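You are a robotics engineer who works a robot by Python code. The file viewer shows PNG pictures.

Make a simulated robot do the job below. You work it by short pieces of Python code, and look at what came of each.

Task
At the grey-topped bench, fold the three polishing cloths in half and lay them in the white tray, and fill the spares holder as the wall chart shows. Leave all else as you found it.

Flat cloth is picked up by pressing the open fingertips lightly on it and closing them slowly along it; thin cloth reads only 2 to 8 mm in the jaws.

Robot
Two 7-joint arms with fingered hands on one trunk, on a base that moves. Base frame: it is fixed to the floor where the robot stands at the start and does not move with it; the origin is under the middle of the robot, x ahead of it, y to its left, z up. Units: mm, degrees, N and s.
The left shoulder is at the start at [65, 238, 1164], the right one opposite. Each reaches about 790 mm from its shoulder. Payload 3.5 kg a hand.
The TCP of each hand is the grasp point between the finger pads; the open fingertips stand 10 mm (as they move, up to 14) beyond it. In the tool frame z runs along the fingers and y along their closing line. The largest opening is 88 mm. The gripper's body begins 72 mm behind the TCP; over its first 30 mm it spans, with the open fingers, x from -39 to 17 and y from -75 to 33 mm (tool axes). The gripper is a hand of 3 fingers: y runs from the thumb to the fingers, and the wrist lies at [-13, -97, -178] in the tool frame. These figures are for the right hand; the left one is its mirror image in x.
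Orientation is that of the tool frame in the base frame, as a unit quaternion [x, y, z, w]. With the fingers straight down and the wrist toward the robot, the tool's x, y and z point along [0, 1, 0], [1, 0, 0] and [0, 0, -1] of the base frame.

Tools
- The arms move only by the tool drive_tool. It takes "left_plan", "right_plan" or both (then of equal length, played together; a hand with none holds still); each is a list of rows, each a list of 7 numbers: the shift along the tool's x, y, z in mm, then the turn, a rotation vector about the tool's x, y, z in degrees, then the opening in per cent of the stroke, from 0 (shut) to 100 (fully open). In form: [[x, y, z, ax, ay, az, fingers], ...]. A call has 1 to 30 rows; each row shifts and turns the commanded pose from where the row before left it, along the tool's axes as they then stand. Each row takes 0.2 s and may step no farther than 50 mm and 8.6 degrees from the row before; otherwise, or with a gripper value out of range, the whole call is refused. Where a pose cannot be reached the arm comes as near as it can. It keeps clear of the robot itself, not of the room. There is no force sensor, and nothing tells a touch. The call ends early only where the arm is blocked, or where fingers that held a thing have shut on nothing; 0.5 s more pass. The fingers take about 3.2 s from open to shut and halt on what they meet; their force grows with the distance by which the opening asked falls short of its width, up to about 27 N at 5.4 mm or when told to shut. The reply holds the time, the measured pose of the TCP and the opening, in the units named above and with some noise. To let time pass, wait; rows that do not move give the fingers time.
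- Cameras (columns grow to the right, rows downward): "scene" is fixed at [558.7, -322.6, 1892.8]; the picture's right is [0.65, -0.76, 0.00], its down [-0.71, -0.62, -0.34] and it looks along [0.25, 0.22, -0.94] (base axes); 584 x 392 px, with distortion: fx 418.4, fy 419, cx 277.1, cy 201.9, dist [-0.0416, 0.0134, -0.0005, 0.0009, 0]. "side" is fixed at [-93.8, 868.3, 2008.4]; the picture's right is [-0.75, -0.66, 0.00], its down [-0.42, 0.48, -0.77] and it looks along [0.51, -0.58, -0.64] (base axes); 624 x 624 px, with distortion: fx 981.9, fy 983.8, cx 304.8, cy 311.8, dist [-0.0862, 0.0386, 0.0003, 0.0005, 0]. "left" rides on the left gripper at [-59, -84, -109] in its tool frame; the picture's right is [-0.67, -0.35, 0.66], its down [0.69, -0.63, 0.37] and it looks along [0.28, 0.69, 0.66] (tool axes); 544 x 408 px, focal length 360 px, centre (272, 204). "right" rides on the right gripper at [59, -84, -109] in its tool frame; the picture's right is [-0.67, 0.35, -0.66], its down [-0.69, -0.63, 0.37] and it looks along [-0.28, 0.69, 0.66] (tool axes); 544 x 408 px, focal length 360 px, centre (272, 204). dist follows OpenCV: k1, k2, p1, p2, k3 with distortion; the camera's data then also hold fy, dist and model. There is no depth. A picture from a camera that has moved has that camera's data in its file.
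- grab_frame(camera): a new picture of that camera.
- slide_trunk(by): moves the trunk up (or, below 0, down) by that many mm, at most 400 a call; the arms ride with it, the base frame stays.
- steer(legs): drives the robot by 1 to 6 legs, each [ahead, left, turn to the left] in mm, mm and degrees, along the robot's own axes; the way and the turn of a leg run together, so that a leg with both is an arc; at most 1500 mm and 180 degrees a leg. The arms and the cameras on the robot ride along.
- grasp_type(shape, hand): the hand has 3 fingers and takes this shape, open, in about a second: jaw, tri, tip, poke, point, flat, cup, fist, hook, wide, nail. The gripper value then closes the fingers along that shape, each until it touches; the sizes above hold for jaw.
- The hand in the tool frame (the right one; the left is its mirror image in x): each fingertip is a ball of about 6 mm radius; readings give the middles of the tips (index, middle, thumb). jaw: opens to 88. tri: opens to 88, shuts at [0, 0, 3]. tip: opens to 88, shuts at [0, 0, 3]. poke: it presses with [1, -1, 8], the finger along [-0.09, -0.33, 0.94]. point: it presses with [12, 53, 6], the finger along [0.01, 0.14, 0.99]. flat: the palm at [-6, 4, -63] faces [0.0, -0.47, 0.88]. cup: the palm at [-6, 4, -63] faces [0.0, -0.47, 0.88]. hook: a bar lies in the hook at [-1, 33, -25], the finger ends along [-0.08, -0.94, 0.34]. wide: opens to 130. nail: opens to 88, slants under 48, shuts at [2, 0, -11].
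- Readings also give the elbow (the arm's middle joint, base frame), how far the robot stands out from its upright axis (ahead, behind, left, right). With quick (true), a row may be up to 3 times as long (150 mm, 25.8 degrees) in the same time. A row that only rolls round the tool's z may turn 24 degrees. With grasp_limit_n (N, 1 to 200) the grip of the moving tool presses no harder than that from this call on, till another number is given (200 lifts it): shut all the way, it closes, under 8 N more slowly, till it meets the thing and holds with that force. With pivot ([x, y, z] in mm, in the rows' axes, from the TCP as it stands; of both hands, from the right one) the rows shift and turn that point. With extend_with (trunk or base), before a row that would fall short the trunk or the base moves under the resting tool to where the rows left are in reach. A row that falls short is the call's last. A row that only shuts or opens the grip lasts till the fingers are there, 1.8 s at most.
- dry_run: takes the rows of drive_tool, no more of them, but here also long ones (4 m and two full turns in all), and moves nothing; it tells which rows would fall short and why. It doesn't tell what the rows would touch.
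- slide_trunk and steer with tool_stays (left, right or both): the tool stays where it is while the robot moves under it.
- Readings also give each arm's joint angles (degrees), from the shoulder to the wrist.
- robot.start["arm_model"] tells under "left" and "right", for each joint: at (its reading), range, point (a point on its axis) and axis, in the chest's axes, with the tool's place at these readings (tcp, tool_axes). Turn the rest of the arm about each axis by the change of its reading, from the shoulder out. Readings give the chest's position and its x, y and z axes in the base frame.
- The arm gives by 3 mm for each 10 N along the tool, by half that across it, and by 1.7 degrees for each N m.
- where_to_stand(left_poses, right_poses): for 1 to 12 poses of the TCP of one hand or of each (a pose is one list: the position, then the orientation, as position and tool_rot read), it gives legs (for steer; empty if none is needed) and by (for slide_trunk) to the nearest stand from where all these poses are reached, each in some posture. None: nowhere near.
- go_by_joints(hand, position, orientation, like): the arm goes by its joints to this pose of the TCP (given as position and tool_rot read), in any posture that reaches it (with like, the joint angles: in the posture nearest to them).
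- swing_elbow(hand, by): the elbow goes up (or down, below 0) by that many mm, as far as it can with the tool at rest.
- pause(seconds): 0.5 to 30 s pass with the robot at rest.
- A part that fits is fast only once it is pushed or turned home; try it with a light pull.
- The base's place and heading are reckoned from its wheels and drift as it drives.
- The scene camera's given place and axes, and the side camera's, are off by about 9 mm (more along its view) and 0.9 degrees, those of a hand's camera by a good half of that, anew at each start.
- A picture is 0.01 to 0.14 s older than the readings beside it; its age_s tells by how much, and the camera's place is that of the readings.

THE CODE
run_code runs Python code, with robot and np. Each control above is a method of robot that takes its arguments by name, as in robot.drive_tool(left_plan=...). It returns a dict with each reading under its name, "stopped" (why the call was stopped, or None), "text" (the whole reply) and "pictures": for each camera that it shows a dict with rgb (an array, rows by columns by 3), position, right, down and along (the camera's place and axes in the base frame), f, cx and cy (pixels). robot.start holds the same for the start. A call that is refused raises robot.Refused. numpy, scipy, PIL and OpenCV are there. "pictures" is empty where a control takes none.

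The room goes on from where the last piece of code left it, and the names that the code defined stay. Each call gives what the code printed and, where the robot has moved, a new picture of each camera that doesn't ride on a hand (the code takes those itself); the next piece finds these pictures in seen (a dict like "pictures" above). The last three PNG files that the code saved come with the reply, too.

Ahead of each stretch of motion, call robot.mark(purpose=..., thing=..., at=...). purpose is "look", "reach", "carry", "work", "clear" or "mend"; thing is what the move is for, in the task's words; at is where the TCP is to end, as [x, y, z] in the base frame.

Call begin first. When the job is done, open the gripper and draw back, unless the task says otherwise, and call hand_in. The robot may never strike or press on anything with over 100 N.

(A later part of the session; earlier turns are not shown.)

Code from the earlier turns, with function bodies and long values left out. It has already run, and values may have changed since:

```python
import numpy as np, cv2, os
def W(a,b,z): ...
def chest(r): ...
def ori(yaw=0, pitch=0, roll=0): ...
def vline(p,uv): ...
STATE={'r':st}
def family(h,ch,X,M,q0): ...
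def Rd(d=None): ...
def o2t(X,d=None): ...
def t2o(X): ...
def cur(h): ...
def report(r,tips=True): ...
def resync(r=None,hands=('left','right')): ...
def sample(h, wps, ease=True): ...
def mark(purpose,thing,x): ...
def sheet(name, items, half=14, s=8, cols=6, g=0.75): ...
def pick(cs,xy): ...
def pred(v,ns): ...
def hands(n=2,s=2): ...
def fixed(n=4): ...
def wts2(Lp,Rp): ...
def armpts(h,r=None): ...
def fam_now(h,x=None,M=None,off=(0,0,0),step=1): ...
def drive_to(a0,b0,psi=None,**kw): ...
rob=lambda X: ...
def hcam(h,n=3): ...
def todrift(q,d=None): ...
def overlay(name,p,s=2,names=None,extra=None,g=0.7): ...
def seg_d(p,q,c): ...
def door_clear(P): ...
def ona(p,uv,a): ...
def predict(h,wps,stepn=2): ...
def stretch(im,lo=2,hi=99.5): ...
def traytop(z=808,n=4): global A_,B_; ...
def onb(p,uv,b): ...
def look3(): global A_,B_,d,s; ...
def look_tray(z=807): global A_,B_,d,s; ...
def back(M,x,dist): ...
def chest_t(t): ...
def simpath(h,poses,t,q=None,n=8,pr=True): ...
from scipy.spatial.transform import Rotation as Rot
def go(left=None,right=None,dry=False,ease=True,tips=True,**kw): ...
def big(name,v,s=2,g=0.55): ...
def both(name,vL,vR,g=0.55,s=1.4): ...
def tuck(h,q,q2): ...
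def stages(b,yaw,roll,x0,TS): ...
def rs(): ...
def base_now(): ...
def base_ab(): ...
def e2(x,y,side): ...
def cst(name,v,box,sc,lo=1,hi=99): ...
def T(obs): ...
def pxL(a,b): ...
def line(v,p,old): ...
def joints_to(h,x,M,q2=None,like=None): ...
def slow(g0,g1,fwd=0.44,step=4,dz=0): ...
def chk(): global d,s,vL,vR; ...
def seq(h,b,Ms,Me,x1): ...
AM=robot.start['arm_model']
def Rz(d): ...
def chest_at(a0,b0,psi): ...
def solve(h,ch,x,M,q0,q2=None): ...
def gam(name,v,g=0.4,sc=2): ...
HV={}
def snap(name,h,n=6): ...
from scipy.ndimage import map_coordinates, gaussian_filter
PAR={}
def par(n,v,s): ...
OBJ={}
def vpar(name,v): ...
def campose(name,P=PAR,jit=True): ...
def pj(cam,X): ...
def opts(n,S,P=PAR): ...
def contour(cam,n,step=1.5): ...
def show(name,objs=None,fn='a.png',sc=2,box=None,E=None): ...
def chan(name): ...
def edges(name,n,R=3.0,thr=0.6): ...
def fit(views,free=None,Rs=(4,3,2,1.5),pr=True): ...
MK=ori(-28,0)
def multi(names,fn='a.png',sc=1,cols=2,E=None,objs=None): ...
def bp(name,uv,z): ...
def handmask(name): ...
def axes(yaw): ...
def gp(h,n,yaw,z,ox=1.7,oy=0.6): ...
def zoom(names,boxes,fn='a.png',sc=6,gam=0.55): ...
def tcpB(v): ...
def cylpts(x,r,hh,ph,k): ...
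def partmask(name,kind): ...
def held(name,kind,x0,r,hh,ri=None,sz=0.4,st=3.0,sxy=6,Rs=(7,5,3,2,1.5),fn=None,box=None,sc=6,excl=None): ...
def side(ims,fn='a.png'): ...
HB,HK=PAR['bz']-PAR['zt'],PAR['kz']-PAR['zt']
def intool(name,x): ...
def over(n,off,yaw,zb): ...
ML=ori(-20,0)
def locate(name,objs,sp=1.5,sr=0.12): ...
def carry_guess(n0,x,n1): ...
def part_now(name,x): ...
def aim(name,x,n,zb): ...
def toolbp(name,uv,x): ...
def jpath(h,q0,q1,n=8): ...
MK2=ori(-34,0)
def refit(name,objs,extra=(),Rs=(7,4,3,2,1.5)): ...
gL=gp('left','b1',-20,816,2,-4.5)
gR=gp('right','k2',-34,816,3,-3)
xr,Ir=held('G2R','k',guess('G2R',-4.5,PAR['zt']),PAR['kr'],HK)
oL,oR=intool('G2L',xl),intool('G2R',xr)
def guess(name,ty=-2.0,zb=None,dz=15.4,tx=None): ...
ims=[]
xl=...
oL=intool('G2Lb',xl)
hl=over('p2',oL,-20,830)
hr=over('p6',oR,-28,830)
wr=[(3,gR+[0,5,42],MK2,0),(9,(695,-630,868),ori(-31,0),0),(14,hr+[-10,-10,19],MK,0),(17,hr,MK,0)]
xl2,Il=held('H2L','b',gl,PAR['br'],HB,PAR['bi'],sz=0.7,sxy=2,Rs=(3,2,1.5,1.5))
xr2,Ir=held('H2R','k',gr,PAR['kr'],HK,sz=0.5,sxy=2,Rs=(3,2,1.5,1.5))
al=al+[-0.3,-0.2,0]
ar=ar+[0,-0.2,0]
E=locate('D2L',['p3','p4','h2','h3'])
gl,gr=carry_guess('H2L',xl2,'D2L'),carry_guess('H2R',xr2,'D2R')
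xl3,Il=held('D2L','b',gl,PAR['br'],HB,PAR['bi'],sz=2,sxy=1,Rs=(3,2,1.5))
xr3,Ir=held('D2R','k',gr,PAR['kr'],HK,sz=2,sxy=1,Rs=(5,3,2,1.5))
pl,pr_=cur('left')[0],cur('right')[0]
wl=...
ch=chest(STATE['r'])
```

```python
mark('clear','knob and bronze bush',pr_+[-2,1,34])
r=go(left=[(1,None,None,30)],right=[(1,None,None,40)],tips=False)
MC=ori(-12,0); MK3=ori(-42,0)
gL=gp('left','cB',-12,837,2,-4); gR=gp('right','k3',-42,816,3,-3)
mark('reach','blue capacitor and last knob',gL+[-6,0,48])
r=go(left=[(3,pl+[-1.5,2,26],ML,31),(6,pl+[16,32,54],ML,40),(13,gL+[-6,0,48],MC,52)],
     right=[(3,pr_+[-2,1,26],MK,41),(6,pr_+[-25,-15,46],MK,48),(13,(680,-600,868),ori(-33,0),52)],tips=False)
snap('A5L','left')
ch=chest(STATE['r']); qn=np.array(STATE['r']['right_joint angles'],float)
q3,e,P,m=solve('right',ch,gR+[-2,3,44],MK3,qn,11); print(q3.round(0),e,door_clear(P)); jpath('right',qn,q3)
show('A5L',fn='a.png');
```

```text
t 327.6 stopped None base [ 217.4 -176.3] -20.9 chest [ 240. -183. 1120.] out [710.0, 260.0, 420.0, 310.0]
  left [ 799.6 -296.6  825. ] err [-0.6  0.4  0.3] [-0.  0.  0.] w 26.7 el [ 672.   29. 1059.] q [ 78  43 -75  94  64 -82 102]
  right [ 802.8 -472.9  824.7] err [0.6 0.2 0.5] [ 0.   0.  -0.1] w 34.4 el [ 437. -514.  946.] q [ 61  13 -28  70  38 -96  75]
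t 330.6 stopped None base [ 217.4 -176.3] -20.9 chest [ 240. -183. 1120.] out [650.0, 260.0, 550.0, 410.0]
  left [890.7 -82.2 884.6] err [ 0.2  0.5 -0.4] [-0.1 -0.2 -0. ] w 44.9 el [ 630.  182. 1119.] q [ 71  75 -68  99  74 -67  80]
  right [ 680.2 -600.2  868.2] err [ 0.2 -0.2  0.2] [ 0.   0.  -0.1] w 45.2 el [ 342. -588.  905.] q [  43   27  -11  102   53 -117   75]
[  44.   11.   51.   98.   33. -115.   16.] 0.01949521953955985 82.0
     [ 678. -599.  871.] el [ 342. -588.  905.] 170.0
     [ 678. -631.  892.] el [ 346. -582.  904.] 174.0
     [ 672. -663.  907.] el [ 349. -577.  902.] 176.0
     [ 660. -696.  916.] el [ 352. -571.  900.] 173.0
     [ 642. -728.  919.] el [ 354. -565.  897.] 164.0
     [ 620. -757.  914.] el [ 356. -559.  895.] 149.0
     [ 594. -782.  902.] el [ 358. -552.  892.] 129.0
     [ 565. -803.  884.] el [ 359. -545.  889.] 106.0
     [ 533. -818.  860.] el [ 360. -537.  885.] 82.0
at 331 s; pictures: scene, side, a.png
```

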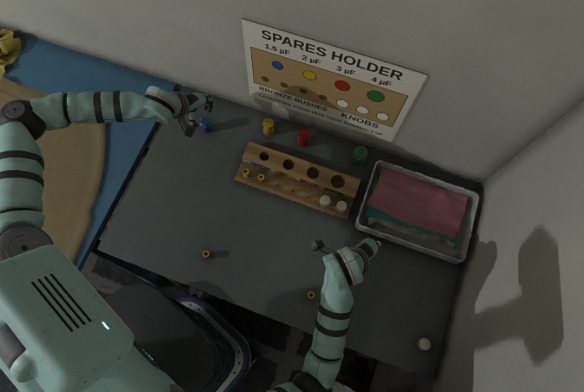

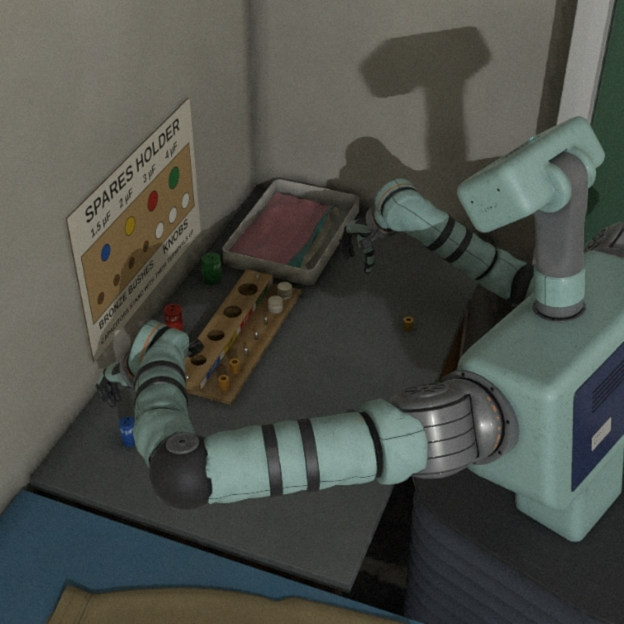

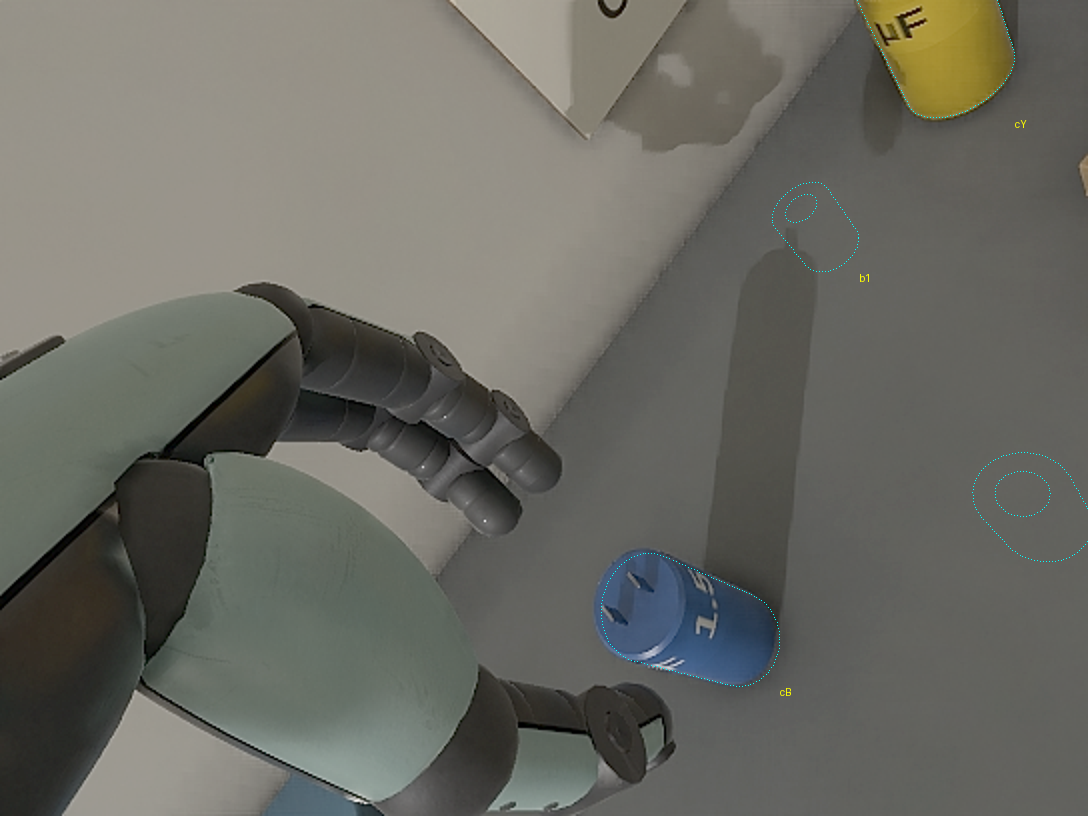

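```python
mark('reach','last knob',gR+[-2,3,44])
r=joints_to('right',gR+[-2,3,44],MK3,like=q3)
snap('A5R','right'); print(door_clear(armpts('right')))
E=refit('A5L',['cB'],extra=('cBr','cBz'))
try: E.update(refit('A5R',['k3']))
except AssertionError as e: print(e)
multi(['A5L','A5R'],E=E,objs=['cB','k3'])
gR=gp('right','k3',-42,816,3,-3); predict('right',[(2,gR+[0,0,28],MK3,52),(6,gR,MK3,52)],3)
```

```text
like [  44.   11.   51.   98.   33. -115.   16.] [[678.0, -599.0, 871.0], [672.0, -663.0, 907.0], [642.0, -728.0, 919.0], [594.0, -782.0, 902.0], [533.0, -818.0, 860.0]]
t 332.5 stopped None base [ 217.4 -176.3] -20.9 chest [ 240. -183. 1120.] out [650.0, 260.0, 550.0, 520.0]
  left [890.5 -82.7 884.7] err [ 0.   0.1 -0.3] [-0.1 -0.3 -0. ] w 44.9 el [ 631.  182. 1118.] q [ 72  75 -68  99  74 -67  80]
  right [ 533.  -818.2  860.4] err [-0.2 -0.4  0.4] [0.  0.  0.2] w 45.4 el [ 360. -537.  885.] q [  45   11   51   99   34 -116   16]
80.0
cB [894.79 -79.25] moved [1.79 0.75] n 156 mad 0.12 {'cBr': np.float64(12.98), 'cBz': np.float64(846.08)}
k3 [ 534.23 -818.3 ] moved [3.23 2.7 ] n 116 mad 0.21 {}
   right 3 e 0.0 [  42.   10.   49.   97.   32. -110.   15.] el [ 350. -534.  877.] wr [ 456. -761. 1016.] 83.0
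   right 6 e 0.0 [  40.   10.   49.   95.   31. -105.   14.] el [ 341. -531.  870.] wr [ 456. -761.  997.] 82.0
at 332 s; pictures: scene, side, a.png
```

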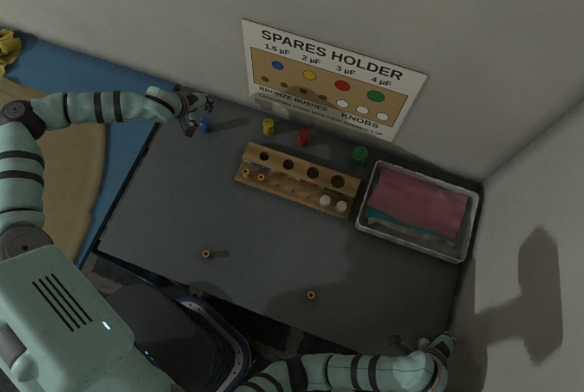

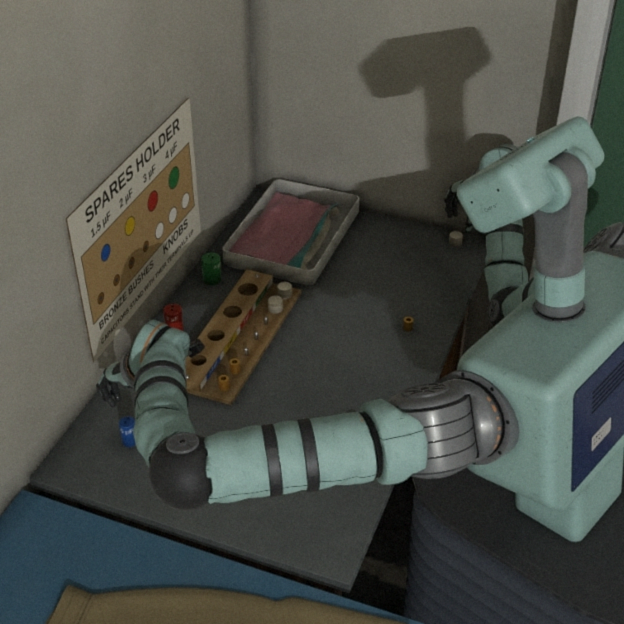

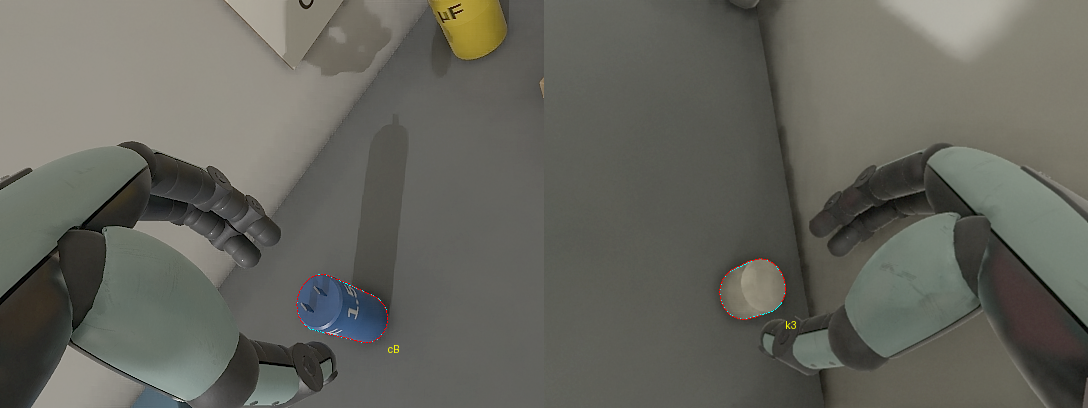

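```python
gL=gp('left','cB',-12,PAR['cBz']-7,1.3,-5)
mark('reach','blue capacitor and last knob',gR)
r=go(left=[(2,gL+[0,0,28],MC,52),(6,gL,MC,52)],right=[(2,gR+[0,0,28],MK3,52),(6,gR,MK3,52)],tips=False)
assert not r['stopped']
snap('G3L0','left')
r=go(left=[(1,None,None,0)],right=[(1,None,None,0)])
snap('G3L','left'); snap('G3R','right')
HCB=PAR['cBz']-PAR['zt']
x00,I0=held('G3L0','cB',[PAR['cBa'],PAR['cBb'],PAR['zt'],0,0],PAR['cBr'],HCB,Rs=(3,2,1.5),sc=4)
xl,Il=held('G3L','cB',x00,PAR['cBr'],HCB,sc=4)
xr,Ir=held('G3R','k',guess('G3R',-4,PAR['zt']),PAR['kr'],HK,sc=4)
side([I0,Il,Ir])
```

```text
t 334.2 stopped None base [ 217.4 -176.3] -20.9 chest [ 240. -183. 1119.] out [660.0, 260.0, 540.0, 520.0]
  left [898.9 -81.6 838.8] err [-0.5 -0.  -0.3] [-0.1 -0.1 -0. ] w 44.9 el [ 634.  173. 1093.] q [ 68  71 -68  94  68 -62  78]
  right [ 538.4 -818.   816.4] err [-0.1  0.   0.4] [0.  0.  0.2] w 45.4 el [ 329. -538.  867.] q [  38   12   46   95   34 -106   16]
t 336.0 stopped None base [ 217.4 -176.3] -20.9 chest [ 240. -183. 1119.] out [650.0, 260.0, 540.0, 520.0]
  left [898.8 -81.7 839.1] err [-0.6 -0.1  0. ] [-0.  -0.2 -0. ] w 20.2 el [ 634.  173. 1093.] q [ 68  71 -68  94  68 -62  78]
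      tips [[-5.3, 15.6, 3.2], [9.5, 15.2, 3.8], [-1.9, -16.6, 2.1]]
  right [ 538.4 -818.1  816.3] err [-0.1 -0.1  0.3] [0.  0.  0.2] w 21.1 el [ 329. -538.  867.] q [  38   12   46   95   34 -106   16]
      tips [[5.4, 15.5, 2.6], [-8.4, 15.8, 2.5], [-0.3, -17.6, 1.9]]
G3L0 bottom [894.77 -79.17 800.78] tilt [ 0.2 -0. ] sd [0.2  0.1  0.36 0.49 0.25] n 170 mad 0.16 in tool [ 1.56 -4.57 38.01]
G3L bottom [894.47 -79.31 800.99] tilt [1.7 0.1] sd [0.19 0.1  0.36 0.56 0.26] n 169 mad 0.16 in tool [ 1.4  -4.87 38.1 ]
G3R bottom [ 533.56 -818.09  800.77] tilt [-2.   2.1] sd [0.21 0.45 0.34 0.83 2.05] n 108 mad 0.17 in tool [-3.18 -3.62 15.53]
at 336 s; pictures: scene, side, a.png
```

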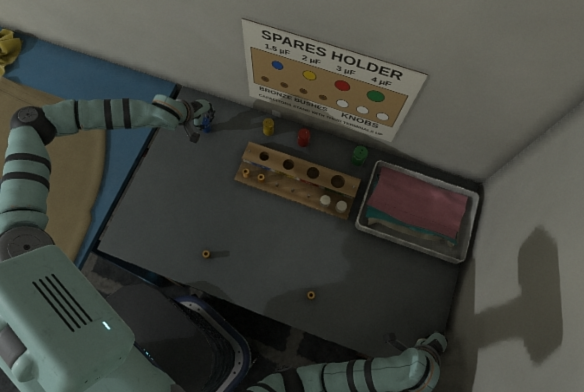

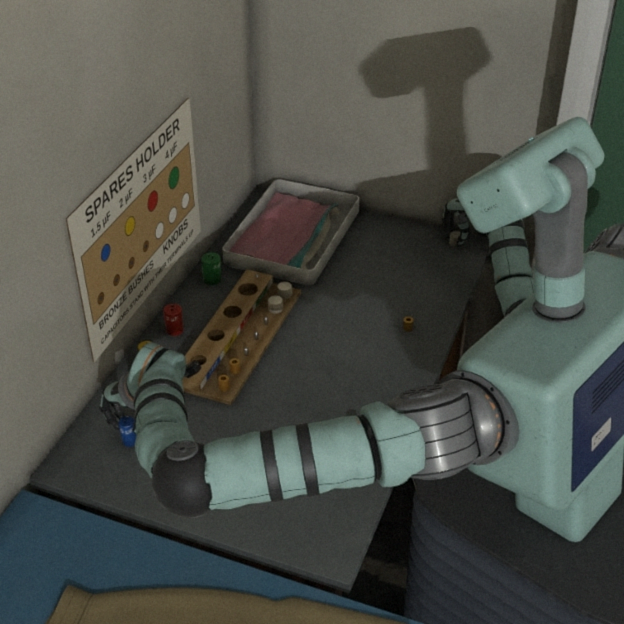

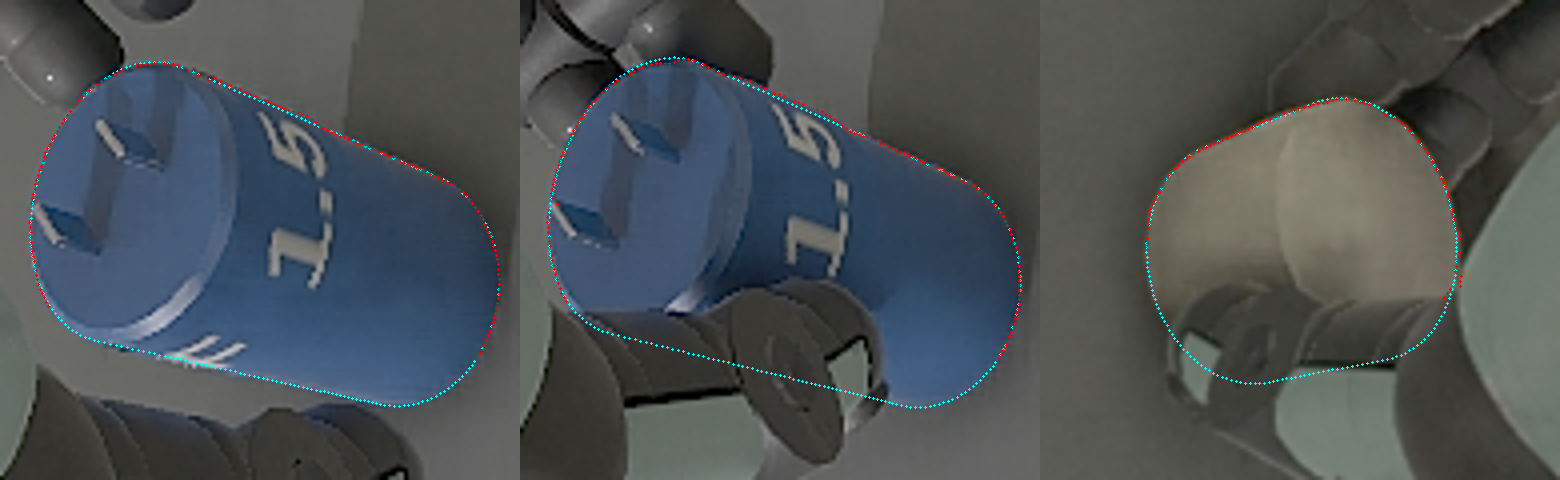

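```python
def place_pose(name,x,n,yaw,zb,k=1.0):
    p0,M0=tcpB(HV[name]); off=M0.T@(x[:3]-p0); ax=M0.T@np.array([x[3],x[4],1.]); ax/=np.linalg.norm(ax)
    ex,ey=axes(yaw); Mb=np.column_stack([ex,ey,[0,0,-1]]); a=Mb@ax; rv=np.cross(a,[0,0,1])*k
    Mc=Rot.from_rotvec(rv).as_matrix()@Mb
    Mo=ori(yaw,0)@Mb.T@Mc
    return np.array([PAR[n+'a'],PAR[n+'b'],zb])-Mc@off,Mo
hl,MH=place_pose('G3L',xl,'h1',-35,833); oR=intool('G3R',xr); hr=over('p5',oR,-16,830); MP=ori(-16,0)
print(hl,hr)
for h,p_,yaw,s_ in(('left',hl,-35,-1),('right',hr,-16,1)):
    ex,ey=axes(yaw); print(h,'cam',(p_+s_*59*ex-84*ey+[0,0,109]).round(0))
wl=[(4,gL+[-2,-2,40],MC,0),(13,hl+[2,20,14],ori(-32,0),0),(19,hl,MH,0)]
wr=[(3,gR+[3,6,42],MK3,0),(10,(660,-600,868),ori(-30,0),0),(16,hr+[-14,-8,20],ori(-17,0),0),(19,hr,MP,0)]
predict('left',wl,4); predict('right',wr,2); go(left=wl,right=wr,dry=True);
```

```text
[ 862.94 -278.2   871.22] [ 801.23 -426.51  845.53]
left cam [ 760. -278.  980.]
right cam [ 737. -347.  955.]
   left 4 e 0.0 [ 71.  74. -67.  96.  74. -67.  78.] el [ 635.  177. 1113.] wr [ 803.  -50. 1059.] 
   left 8 e 0.0 [ 75.  66. -68.  95.  74. -69.  76.] el [ 653.  141. 1104.] wr [ 794. -106. 1063.] 
   left 12 e 0.0 [ 80.  54. -69.  89.  75. -69.  69.] el [ 673.   76. 1092.] wr [ 788. -186. 1065.] 
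   left 16 e 0.0 [ 80.  50. -69.  86.  74. -67.  66.] el [ 675.   59. 1085.] wr [ 786. -204. 1057.] 
   left 19 e 0.0 [ 79.  49. -69.  86.  72. -66.  66.] el [ 675.   56. 1080.] wr [ 784. -208. 1048.] 
   right 2 e 0.0 [  41.   12.   47.   98.   35. -112.   19.] el [ 346. -541.  877.] wr [ 458. -759. 1027.] 84.0
   right 4 e 0.0 [  43.   10.   46.  100.   35. -117.   21.] el [ 357. -533.  880.] wr [ 464. -746. 1041.] 96.0
   right 6 e 0.0 [  44.    3.   42.  106.   32. -119.   24.] el [ 370. -497.  875.] wr [ 491. -695. 1046.] 142.0
   right 8 e 0.0 [  44.   -5.   33.  109.   26. -120.   27.] el [ 381. -451.  874.] wr [ 529. -625. 1048.] 213.0
   right 10 e 0.0 [  45.  -11.   25.  107.   21. -117.   30.] el [ 388. -416.  878.] wr [ 568. -562. 1049.] 281.0
   right 12 e 0.0 [  47.  -14.   17.  100.   16. -113.   33.] el [ 399. -395.  888.] wr [ 612. -503. 1048.] 339.0
   right 14 e 0.0 [  52.  -16.   11.   89.   12. -107.   36.] el [ 417. -384.  906.] wr [ 659. -447. 1048.] 345.0
   right 16 e 0.0 [  56.  -16.    9.   80.   11. -102.   38.] el [ 432. -383.  922.] wr [ 689. -418. 1046.] 345.0
   right 18 e 0.0 [ 57. -15.   8.  75.  11. -97.  38.] el [ 435. -388.  925.] wr [ 701. -413. 1031.] 344.0
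   right 19 e 0.0 [ 57. -15.   8.  73.  11. -96.  38.] el [ 435. -389.  924.] wr [ 703. -412. 1026.] 344.0
left max step 27.9 3.1
right max step 44.8 2.7
every row is in reach
at 336 s; pictures: scene, side
```

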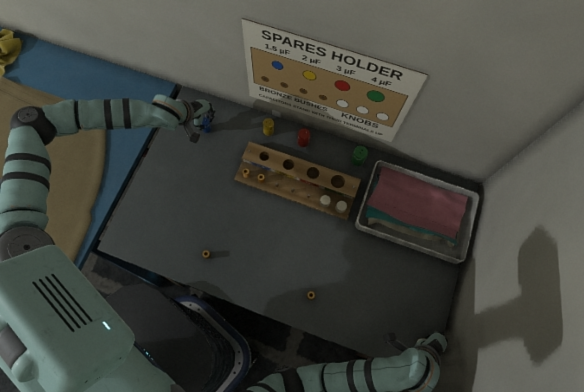

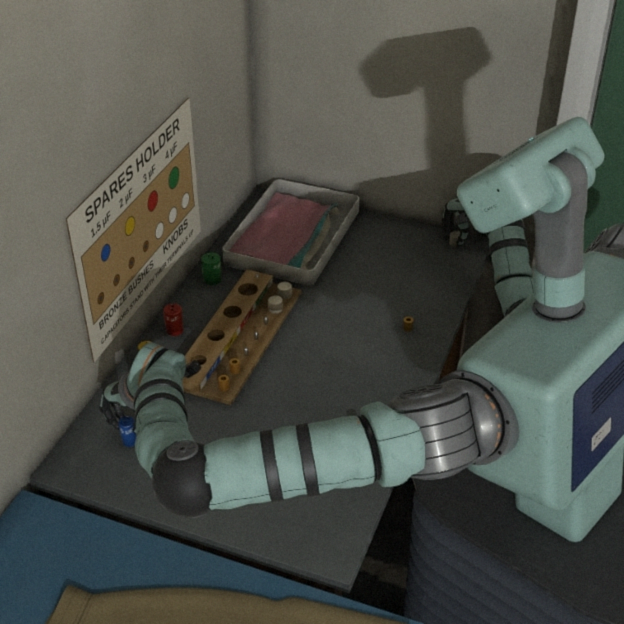

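```python
hr=over('p5',oR,-20,830); MP=ori(-20,0)
wr=[(3,gR+[3,6,42],MK3,0),(10,(660,-600,868),ori(-31,0),0),(16,hr+[-14,-8,20],ori(-21,0),0),(19,hr,MP,0)]
mark('carry','blue capacitor and last knob',hl)
r=go(left=wl,right=wr)
snap('H3L','left'); snap('H3R','right')
E=locate('H3L',['h2','h3','p3','p4','cR']); E.update(locate('H3R',['p4','h3','h4']))
gl,gr=carry_guess('G3L',xl,'H3L'),carry_guess('G3R',xr,'H3R'); print(np.round(gl,2),np.round(gr,2))
xl2,Il=held('H3L','cB',gl,PAR['cBr'],HCB,sz=0.5,sxy=2,Rs=(3,2,1.5,1.5))
xr2,Ir=held('H3R','k',gr,PAR['kr'],HK,sz=0.5,sxy=2,Rs=(3,2,1.5,1.5))
side([Il,Ir]); multi(['H3L','H3R'],objs=[o for o in OBJ if o[0] in 'ph']+['cR','cG','cY'],fn='b.png',sc=2,cols=1)
al,ar=aim('H3L',xl2,'h1',810),aim('H3R',xr2,'p5',810)
```

```text
t 340.8 stopped None base [ 217.4 -176.3] -20.9 chest [ 241. -183. 1120.] out [690.0, 260.0, 440.0, 310.0]
  left [ 863.1 -277.6  871.6] err [0.2 0.6 0.4] [ 0.2 -0.1  0.2] w 21.1 el [ 675.   55. 1084.] q [ 80  49 -70  86  71 -65  67]
      tips [[-5.1, 15.5, 2.3], [8.1, 15.3, 3.5], [-0.8, -17.6, 2.3]]
  right [ 801.4 -426.5  845.6] err [0.  0.3 0.1] [ 0.2 -0.1 -0.2] w 19.7 el [ 445. -512.  957.] q [ 63  13 -33  74  45 -98  74]
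      tips [[4.3, 14.1, 2.7], [-8.4, 15.8, 2.5], [0.5, -17.9, 2.9]]
H3L view shift at part [-0.64 -1.33  0.21] {'h2': (122, 0.14), 'h3': (129, 0.17), 'p3': (49, 0.15), 'cR': (159, 0.14)}
H3R view shift at part [-0.37 -0.93  0.25] {'p4': (56, 0.24), 'h3': (115, 0.12)}
[ 860.32 -275.79  833.7    -0.     -0.  ] [ 796.27 -428.96  830.29   -0.05    0.02]
H3L bottom [ 860.   -276.44  833.91] tilt [-0.5  1.3] sd [0.23 0.22 0.43 0.67 0.35] n 132 mad 0.16 in tool [-1.21 -4.41 37.56]
H3R bottom [ 795.05 -428.56  830.85] tilt [-3.6  2.1] sd [0.3  0.32 0.3  1.29 1.68] n 128 mad 0.16 in tool [-4.14 -5.23 14.74]
left part at [ 860.   -276.44  833.91] to go [  0.9    1.72 -23.91]
right part at [ 795.05 -428.56  830.85] to go [  1.84   0.   -20.85]
at 341 s; pictures: scene, side, a.png, b.png
```

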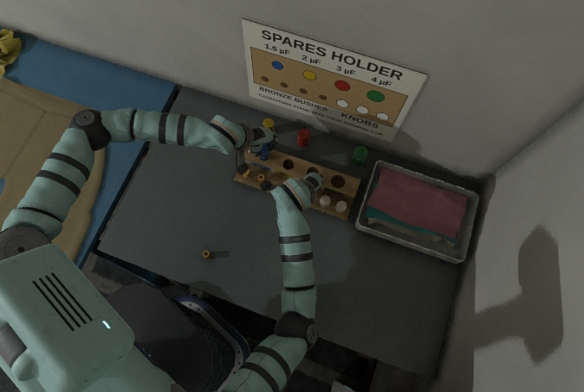

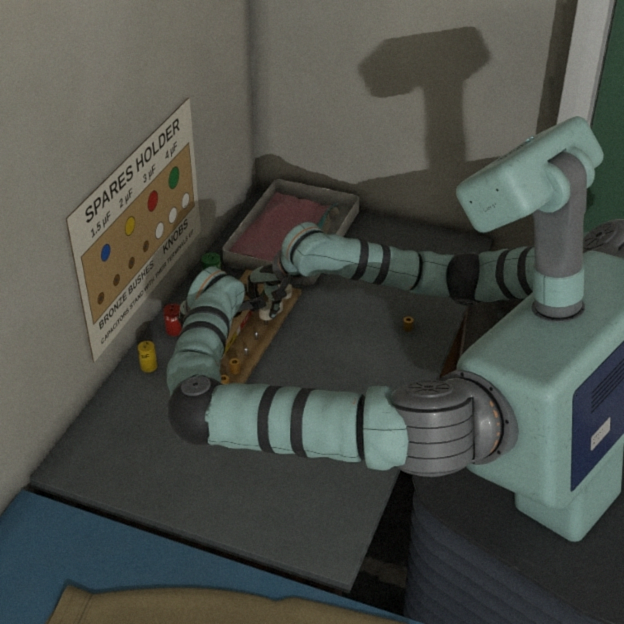

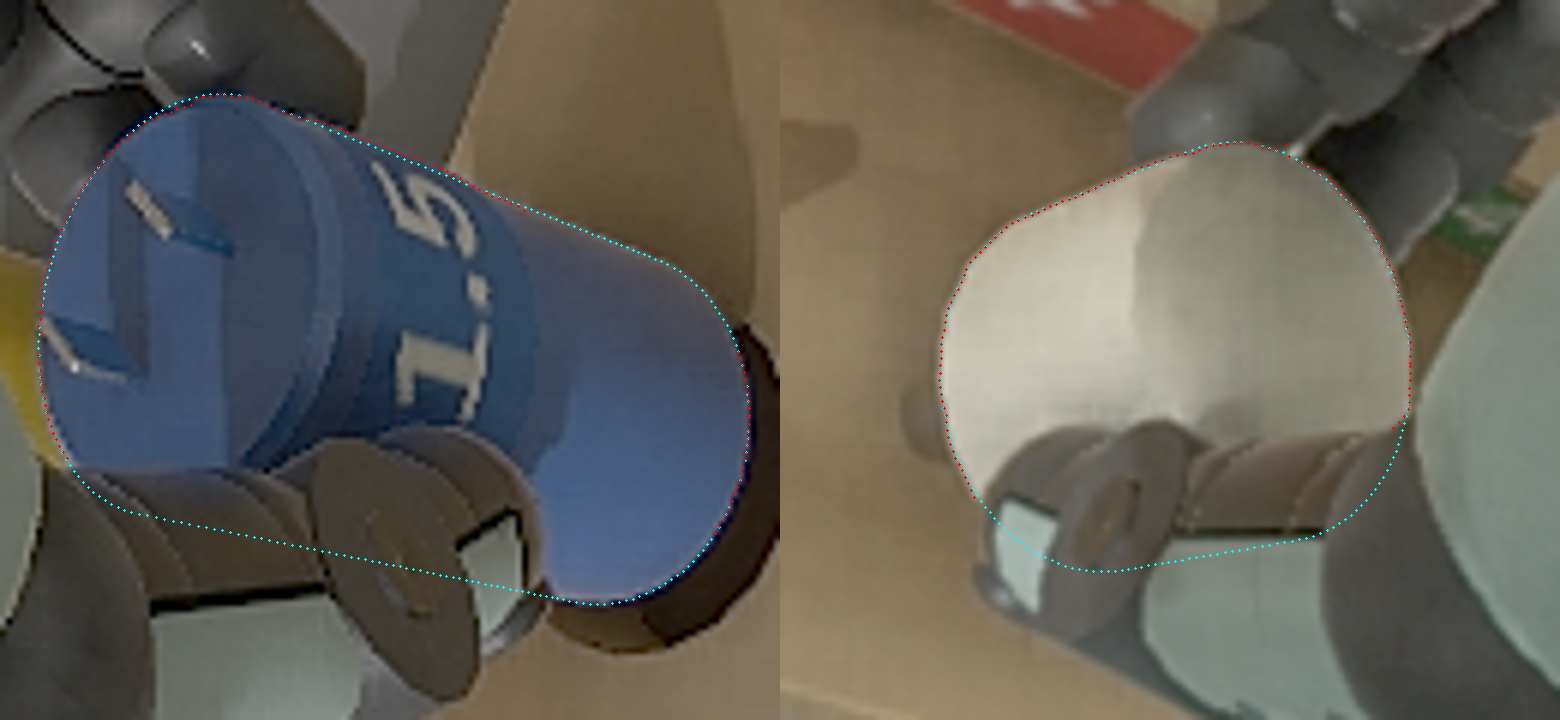

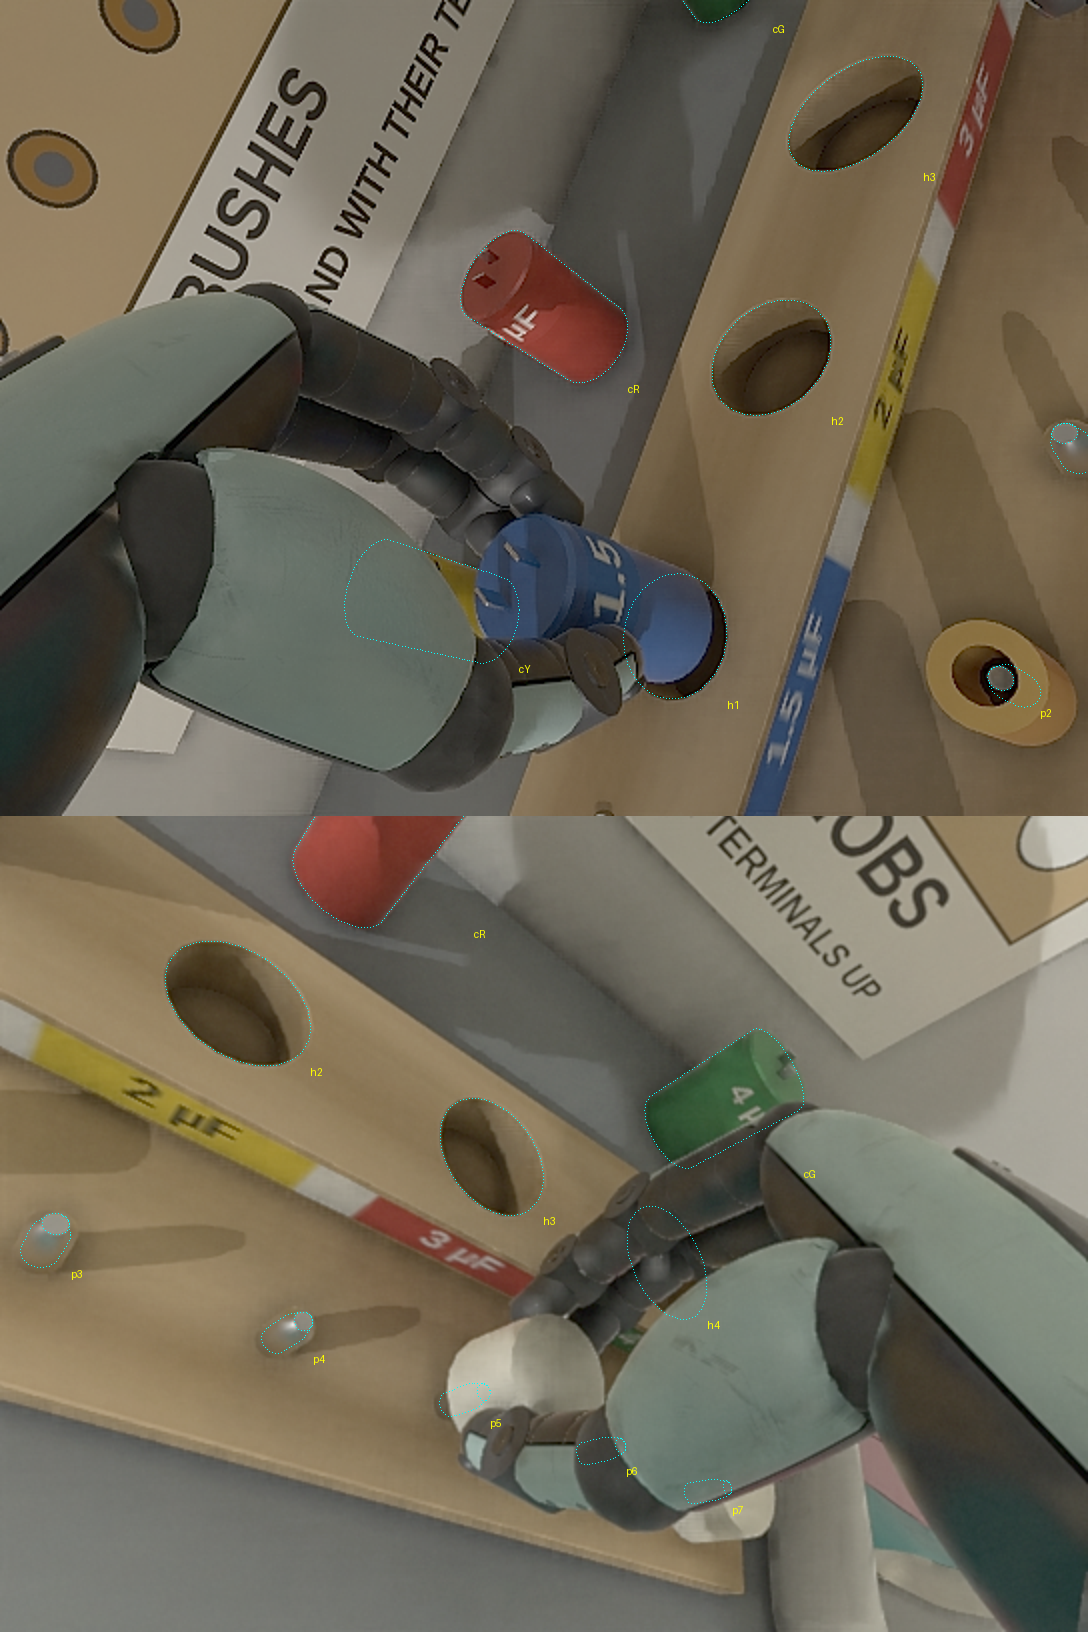

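```python
E=locate('H3R',['p3','p4','h2','h3','cR'])
gr=carry_guess('G3R',xr,'H3R'); xr2,Ir=held('H3R','k',gr,PAR['kr'],HK,sz=0.5,sxy=2,Rs=(3,2,1.5,1.5))
al,ar=aim('H3L',xl2,'h1',828.6),aim('H3R',xr2,'p5',825.6)
mark('work','blue capacitor into its hole, knob onto its pin',al-[0,0,18.5])
r=go(left=[(2,al,None,0)],right=[(2,ar,None,0)],tips=False)
snap('I3L','left')
E=locate('I3L',['h2','h3','p3','cR']); gl=carry_guess('H3L',xl2,'I3L'); print(np.round(gl,2))
xl3,Il=held('I3L','cB',gl,PAR['cBr'],HCB,sz=0.3,sxy=2,Rs=(2,1.5,1.5))
side([Il,show('I3L',['h1'],fn=None,sc=6,box=(270,260,400,380))])
al,ar=aim('I3L',xl3,'h1',810),aim('H3R',xr2,'p5',810)
```

```text
H3R view shift at part [-0.31 -0.96  0.17] {'p3': (66, 0.34), 'p4': (56, 0.28), 'h2': (141, 0.16), 'h3': (115, 0.12), 'cR': (101, 0.08)}
H3R bottom [ 795.11 -428.6   830.76] tilt [-3.7  2.1] sd [0.3  0.32 0.3  1.29 1.68] n 128 mad 0.16 in tool [-4.15 -5.16 14.83]
left part at [ 860.   -276.44  833.91] to go [ 0.9   1.72 -5.31]
right part at [ 795.11 -428.6   830.76] to go [ 1.78  0.03 -5.16]
t 341.6 stopped None base [ 217.4 -176.3] -20.9 chest [ 241. -183. 1120.] out [690.0, 260.0, 440.0, 310.0]
  left [ 863.6 -276.1  865.9] err [-0.3  0.4 -0. ] [ 0.2 -0.1  0.2] w 21.1 el [ 674.   56. 1081.] q [ 79  49 -70  86  71 -65  67]
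  right [ 803.3 -426.6  840.2] err [ 0.1  0.2 -0.2] [ 0.3 -0.  -0.2] w 19.7 el [ 444. -512.  957.] q [ 63  13 -34  73  44 -97  74]
I3L view shift at part [-0.82 -1.38  0.26] {'h2': (124, 0.14), 'h3': (131, 0.16), 'p3': (52, 0.14), 'cR': (162, 0.14)}
[ 860.31 -274.89  828.28   -0.01    0.02]
I3L bottom [ 860.3  -274.96  828.35] tilt [-0.6  1.4] sd [0.18 0.23 0.28 0.5  0.36] n 127 mad 0.16 in tool [-1.35 -4.52 37.41]
left part at [ 860.3  -274.96  828.35] to go [  0.6    0.25 -18.35]
right part at [ 796.99 -428.64  825.36] to go [ -0.11   0.08 -15.36]
at 342 s; pictures: scene, side, a.png
```

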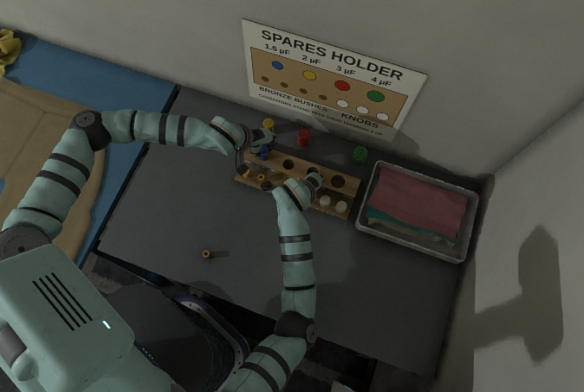

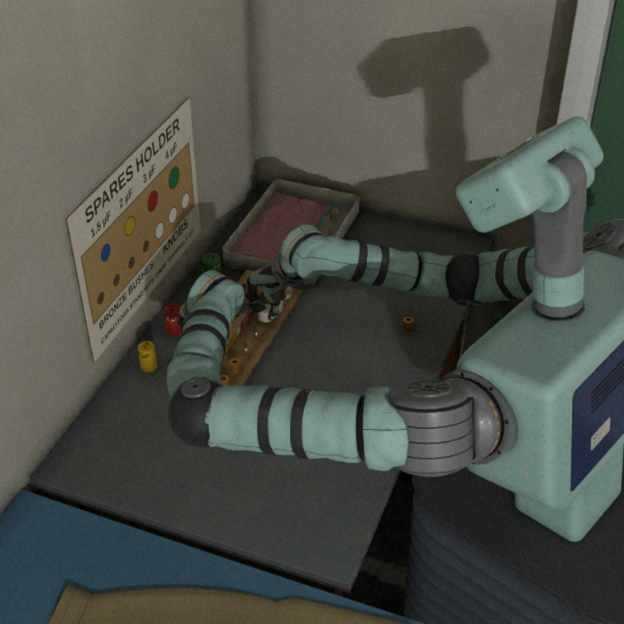

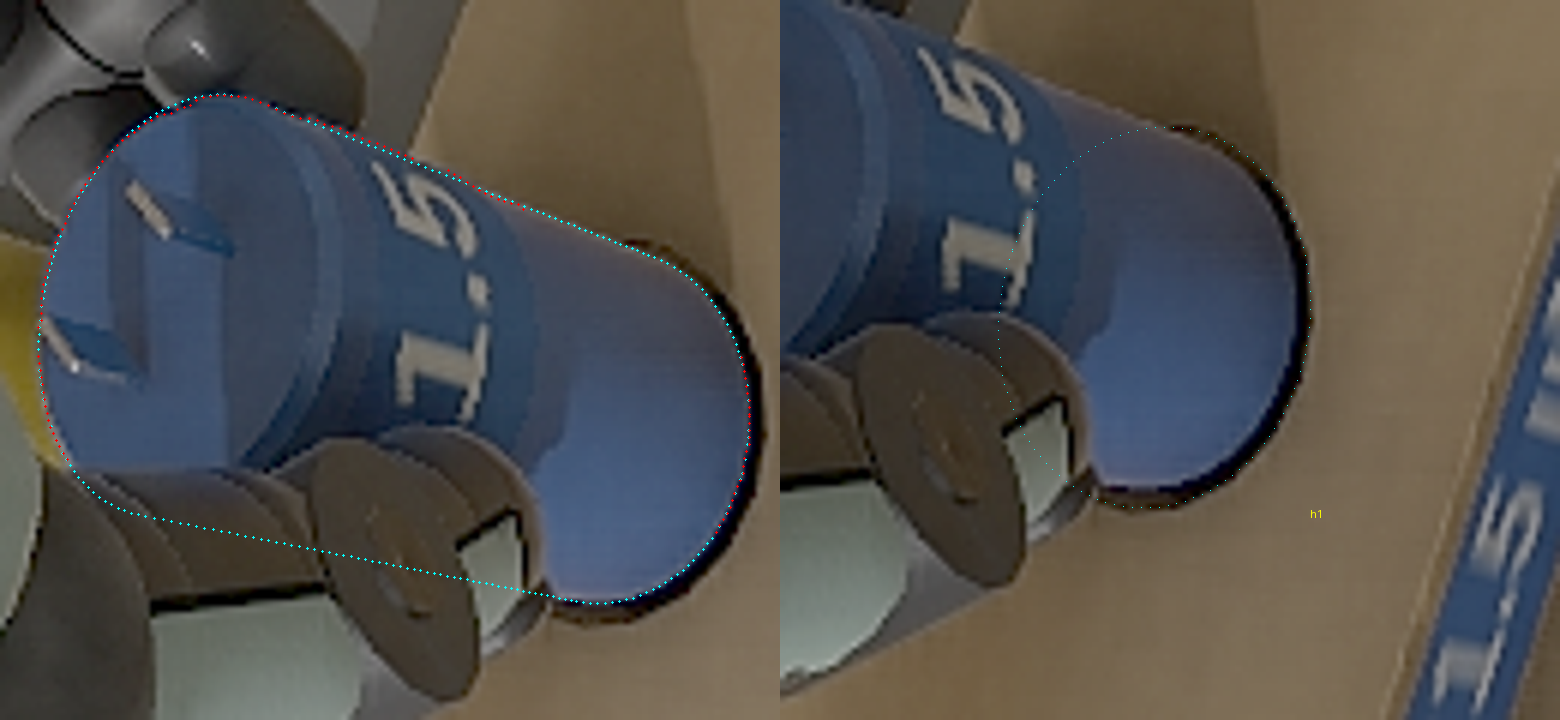

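```python
for nm,o in (('H3L','h2'),('H3L','h3'),('H3R','h2')):
    cam=campose(nm); g=np.asarray(HV[nm]['rgb'],float).mean(2); zs_=np.arange(800,822,0.25)
    a0=np.arctan2(PAR[o+'b']-cam[0][1],PAR[o+'a']-cam[0][0]); ph=a0+np.linspace(-0.7,0.7,40)
    X=np.stack(np.broadcast_arrays(PAR[o+'a']+PAR[o+'r']*np.cos(ph)[None],PAR[o+'b']+PAR[o+'r']*np.sin(ph)[None],zs_[:,None]),-1); U=pj(cam,X)
    pr=np.median(map_coordinates(g,[U[...,1],U[...,0]],order=1),1); print(nm,o,'darkest line z',zs_[pr.argmin()])
r=go(left=[(2,al+[0,0,16.5],None,0),(7,al,None,0)],right=[(2,ar+[0,0,13.5],None,0),(7,ar,None,0)])
snap('D3L','left'); snap('D3R','right')
E=locate('D3L',['h2','h3','cR']); E.update(locate('D3R',['p4','h2','h3']))
gl,gr=carry_guess('I3L',xl3,'D3L'),carry_guess('H3R',xr2,'D3R'); print(np.round(gl,2),np.round(gr,2))
xl4,Il=held('D3L','cB',gl,PAR['cBr'],HCB,sz=2,sxy=0.7,Rs=(3,2,1.5),excl=lambda U:U[:,0]>315)
xr3,Ir=held('D3R','k',gr,PAR['kr'],HK,sz=2,sxy=1,Rs=(5,3,2,1.5))
side([Il,Ir])
```

```text
H3L h2 darkest line z 809.75
H3L h3 darkest line z 809.75
H3R h2 darkest line z 810.5
t 343.5 stopped None base [ 217.4 -176.3] -20.9 chest [ 240. -183. 1120.] out [690.0, 260.0, 440.0, 310.0]
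  left [ 864.4 -276.   848.4] err [-0.1  0.3  0.8] [ 0.2 -0.1  0.2] w 21.1 el [ 673.   54. 1071.] q [ 78  48 -71  84  68 -63  66]
      tips [[-5.1, 15.5, 2.3], [8.1, 15.3, 3.5], [-1.5, -16.8, 2.4]]
  right [ 802.8 -426.7  825.6] err [-0.3 -0.   0.6] [ 0.2 -0.1 -0.2] w 20.2 el [ 441. -511.  952.] q [ 62  13 -34  71  43 -94  73]
      tips [[4.3, 14.1, 2.7], [-8.4, 14.6, 2.9], [0.6, -18.2, 2.2]]
D3L view shift at part [-0.68 -1.41  0.35] {'h2': (130, 0.16), 'h3': (102, 0.16), 'cR': (172, 0.21)}
D3R view shift at part [-0.42 -0.95  0.02] {'p4': (63, 0.33), 'h2': (151, 0.13), 'h3': (120, 0.14)}
[ 861.2  -274.8   810.86   -0.01    0.02] [ 796.56 -428.92  810.7    -0.06    0.04]
D3L bottom [ 861.31 -274.7   812.33] tilt [-3.   1.1] sd [0.62 0.35 0.77 1.58 0.54] n 89 mad 0.21 in tool [-1.1  -4.37 35.94]
D3R bottom [ 796.59 -428.57  811.28] tilt [-4.2  3.7] sd [0.28 0.29 0.38 1.27 1.69] n 127 mad 0.14 in tool [-3.9  -5.18 14.31]
at 343 s; pictures: scene, side, a.png
```

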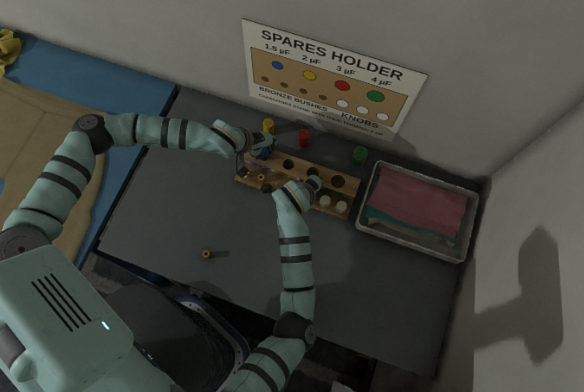

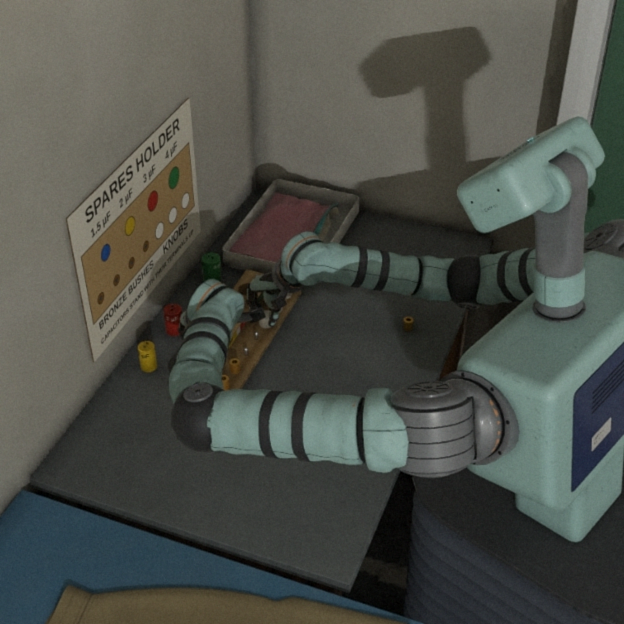

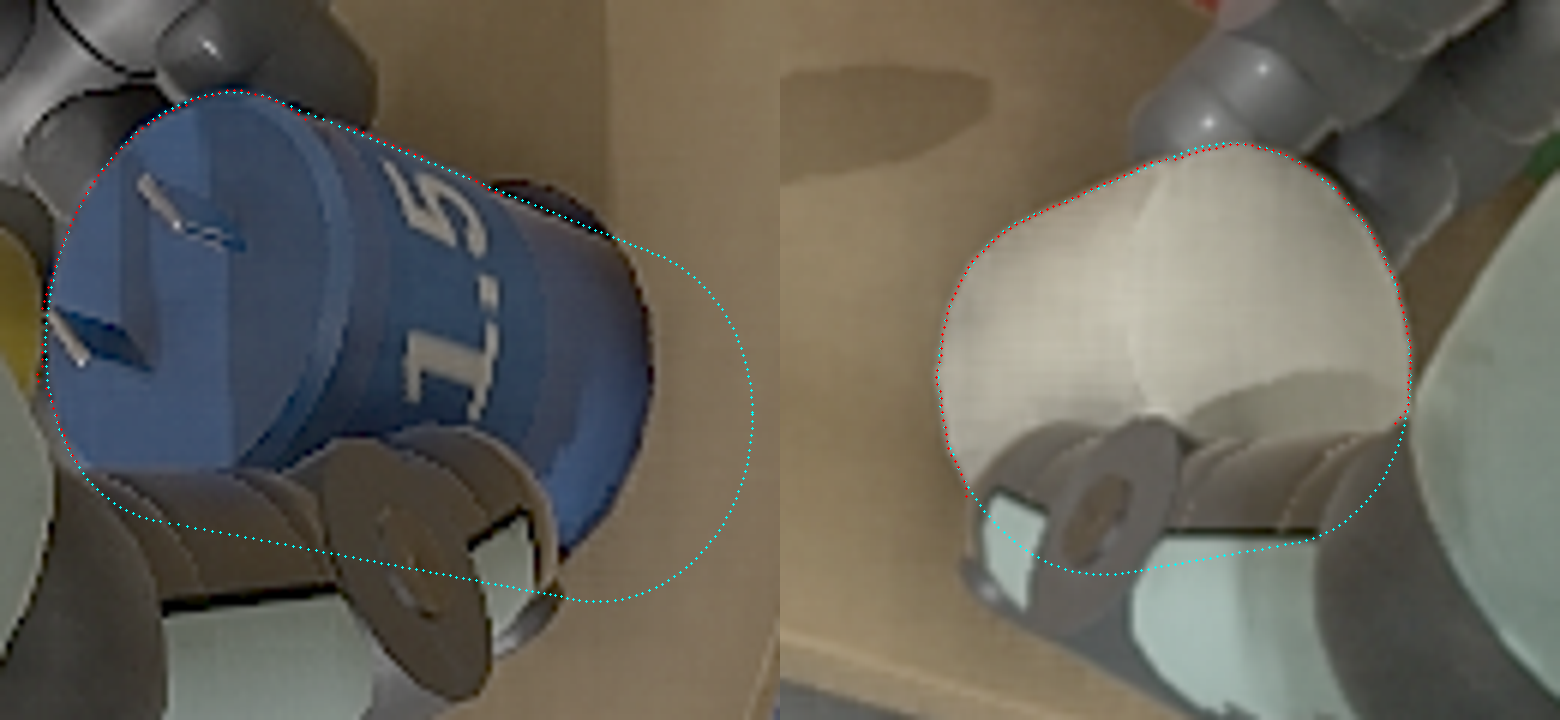

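```python
def pose7(x,M): return [float(v) for v in t2o(W(*x))]+[float(v) for v in Rot.from_matrix(M).as_quat()]
for h,yR,yG in (('right',5,-10),('left',-35,-42)):
    P=[pose7((958,-360,845),ori(yR,0)),pose7((958,-360,890),ori(yR,0)),pose7((958,-524,847),ori(yG,0)),pose7((958,-524,890),ori(yG,0))]
    w=robot.where_to_stand(**{h+'_poses':P}); print(h,w['text'][:300])
print(STATE['r']['text'])
pl,pr_=cur('left')[0],cur('right')[0]
for tgt,yaw in (((958,-360,890),5),((958,-524,890),-10)):
    go(right=[(4,pr_+[0,0,60],MP,40),(16,tgt,ori(yaw,0),60)],dry=True)
```

```text
right legs: [[150.0, 0.0, 0.0], [0.0, 0.0, 15.0]]
by: 0.0
left legs: [[150.0, -150.0, 0.0]]
by: -100.0
clock: 343.5
left_position: [906.2, 45.8, 848.4]
left_tool_rot: [0.789, 0.614, 0.014, 0.009]
left_grip_width: 21.1
left_shape: jaw
left_fingertips: [[-5.1, 15.5, 2.3], [8.1, 15.3, 3.5], [-1.5, -16.8, 2.4]]
left_joint angles: [77.5, 48.0, -70.7, 84.2, 68.5, -62.8, 66.4]
left_elbow: [611.0, 287.0, 1071.0]
right_position: [901.6, -117.0, 825.6]
right_tool_rot: [0.705, 0.71, 0.001, -0.001]
right_grip_width: 20.2
right_shape: jaw
right_fingertips: [[4.3, 14.1, 2.7], [-8.4, 14.6, 2.9], [0.6, -18.2, 2.2]]
right_joint angles: [62.5, 12.8, -34.5, 71.3, 42.8, -93.9, 73.3]
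right_elbow: [593.0, -323.0, 952.0]
left joints allow a turn about the tool's z of: [80.0, -100.0]
right joints allow a turn about the tool's z of: [60.0, -90.0]
trunk travel left (down, up): [-198.0, 256.0]
robot x, y, heading: [265.5, -88.6, -0.3]
stands out: [690.0, 260.0, 440.0, 310.0]
chest position: [289.1, -86.4, 1120.1]
chest axes: [[0.9844, -0.0044, -0.1761], [0.0043, 1.0, -0.0007], [0.1761, -0.0001, 0.9844]]
right max step 20.9 3.1
right hand would fall short: row 11, 12, 13, 14, 15, 16 (row 11: the arm is stretched; short by 3.0 mm and 0.0 degrees; no clear posture reaches the last pose from here; it does with the base 100.0 mm ahead and 0.0 to the left and the trunk moved by -150.0; with extend_with the robot looks for a place from which the rows are in reach)
right fingertips at the last pose, as now bent (base frame): [[1034.0, 10.0, 887.0], [1040.0, -2.0, 887.0], [1006.0, -7.0, 888.0]]
right max step 22.7 1.2
right hand would fall short: row 11, 12, 13, 14, 15, 16 (row 11: the arm is stretched; short by 6.0 mm and 0.0 degrees; no clear posture reaches the last pose from here; it does with the base 100.0 mm ahead and 0.0 to the left and the trunk moved by -150.0; with extend_with the robot looks for a place from which the rows are in reach)
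right fingertips at the last pose, as now bent (base frame): [[1094.0, -146.0, 887.0], [1097.0, -160.0, 887.0], [1063.0, -156.0, 888.0]]
at 343 s; pictures: scene, side
```

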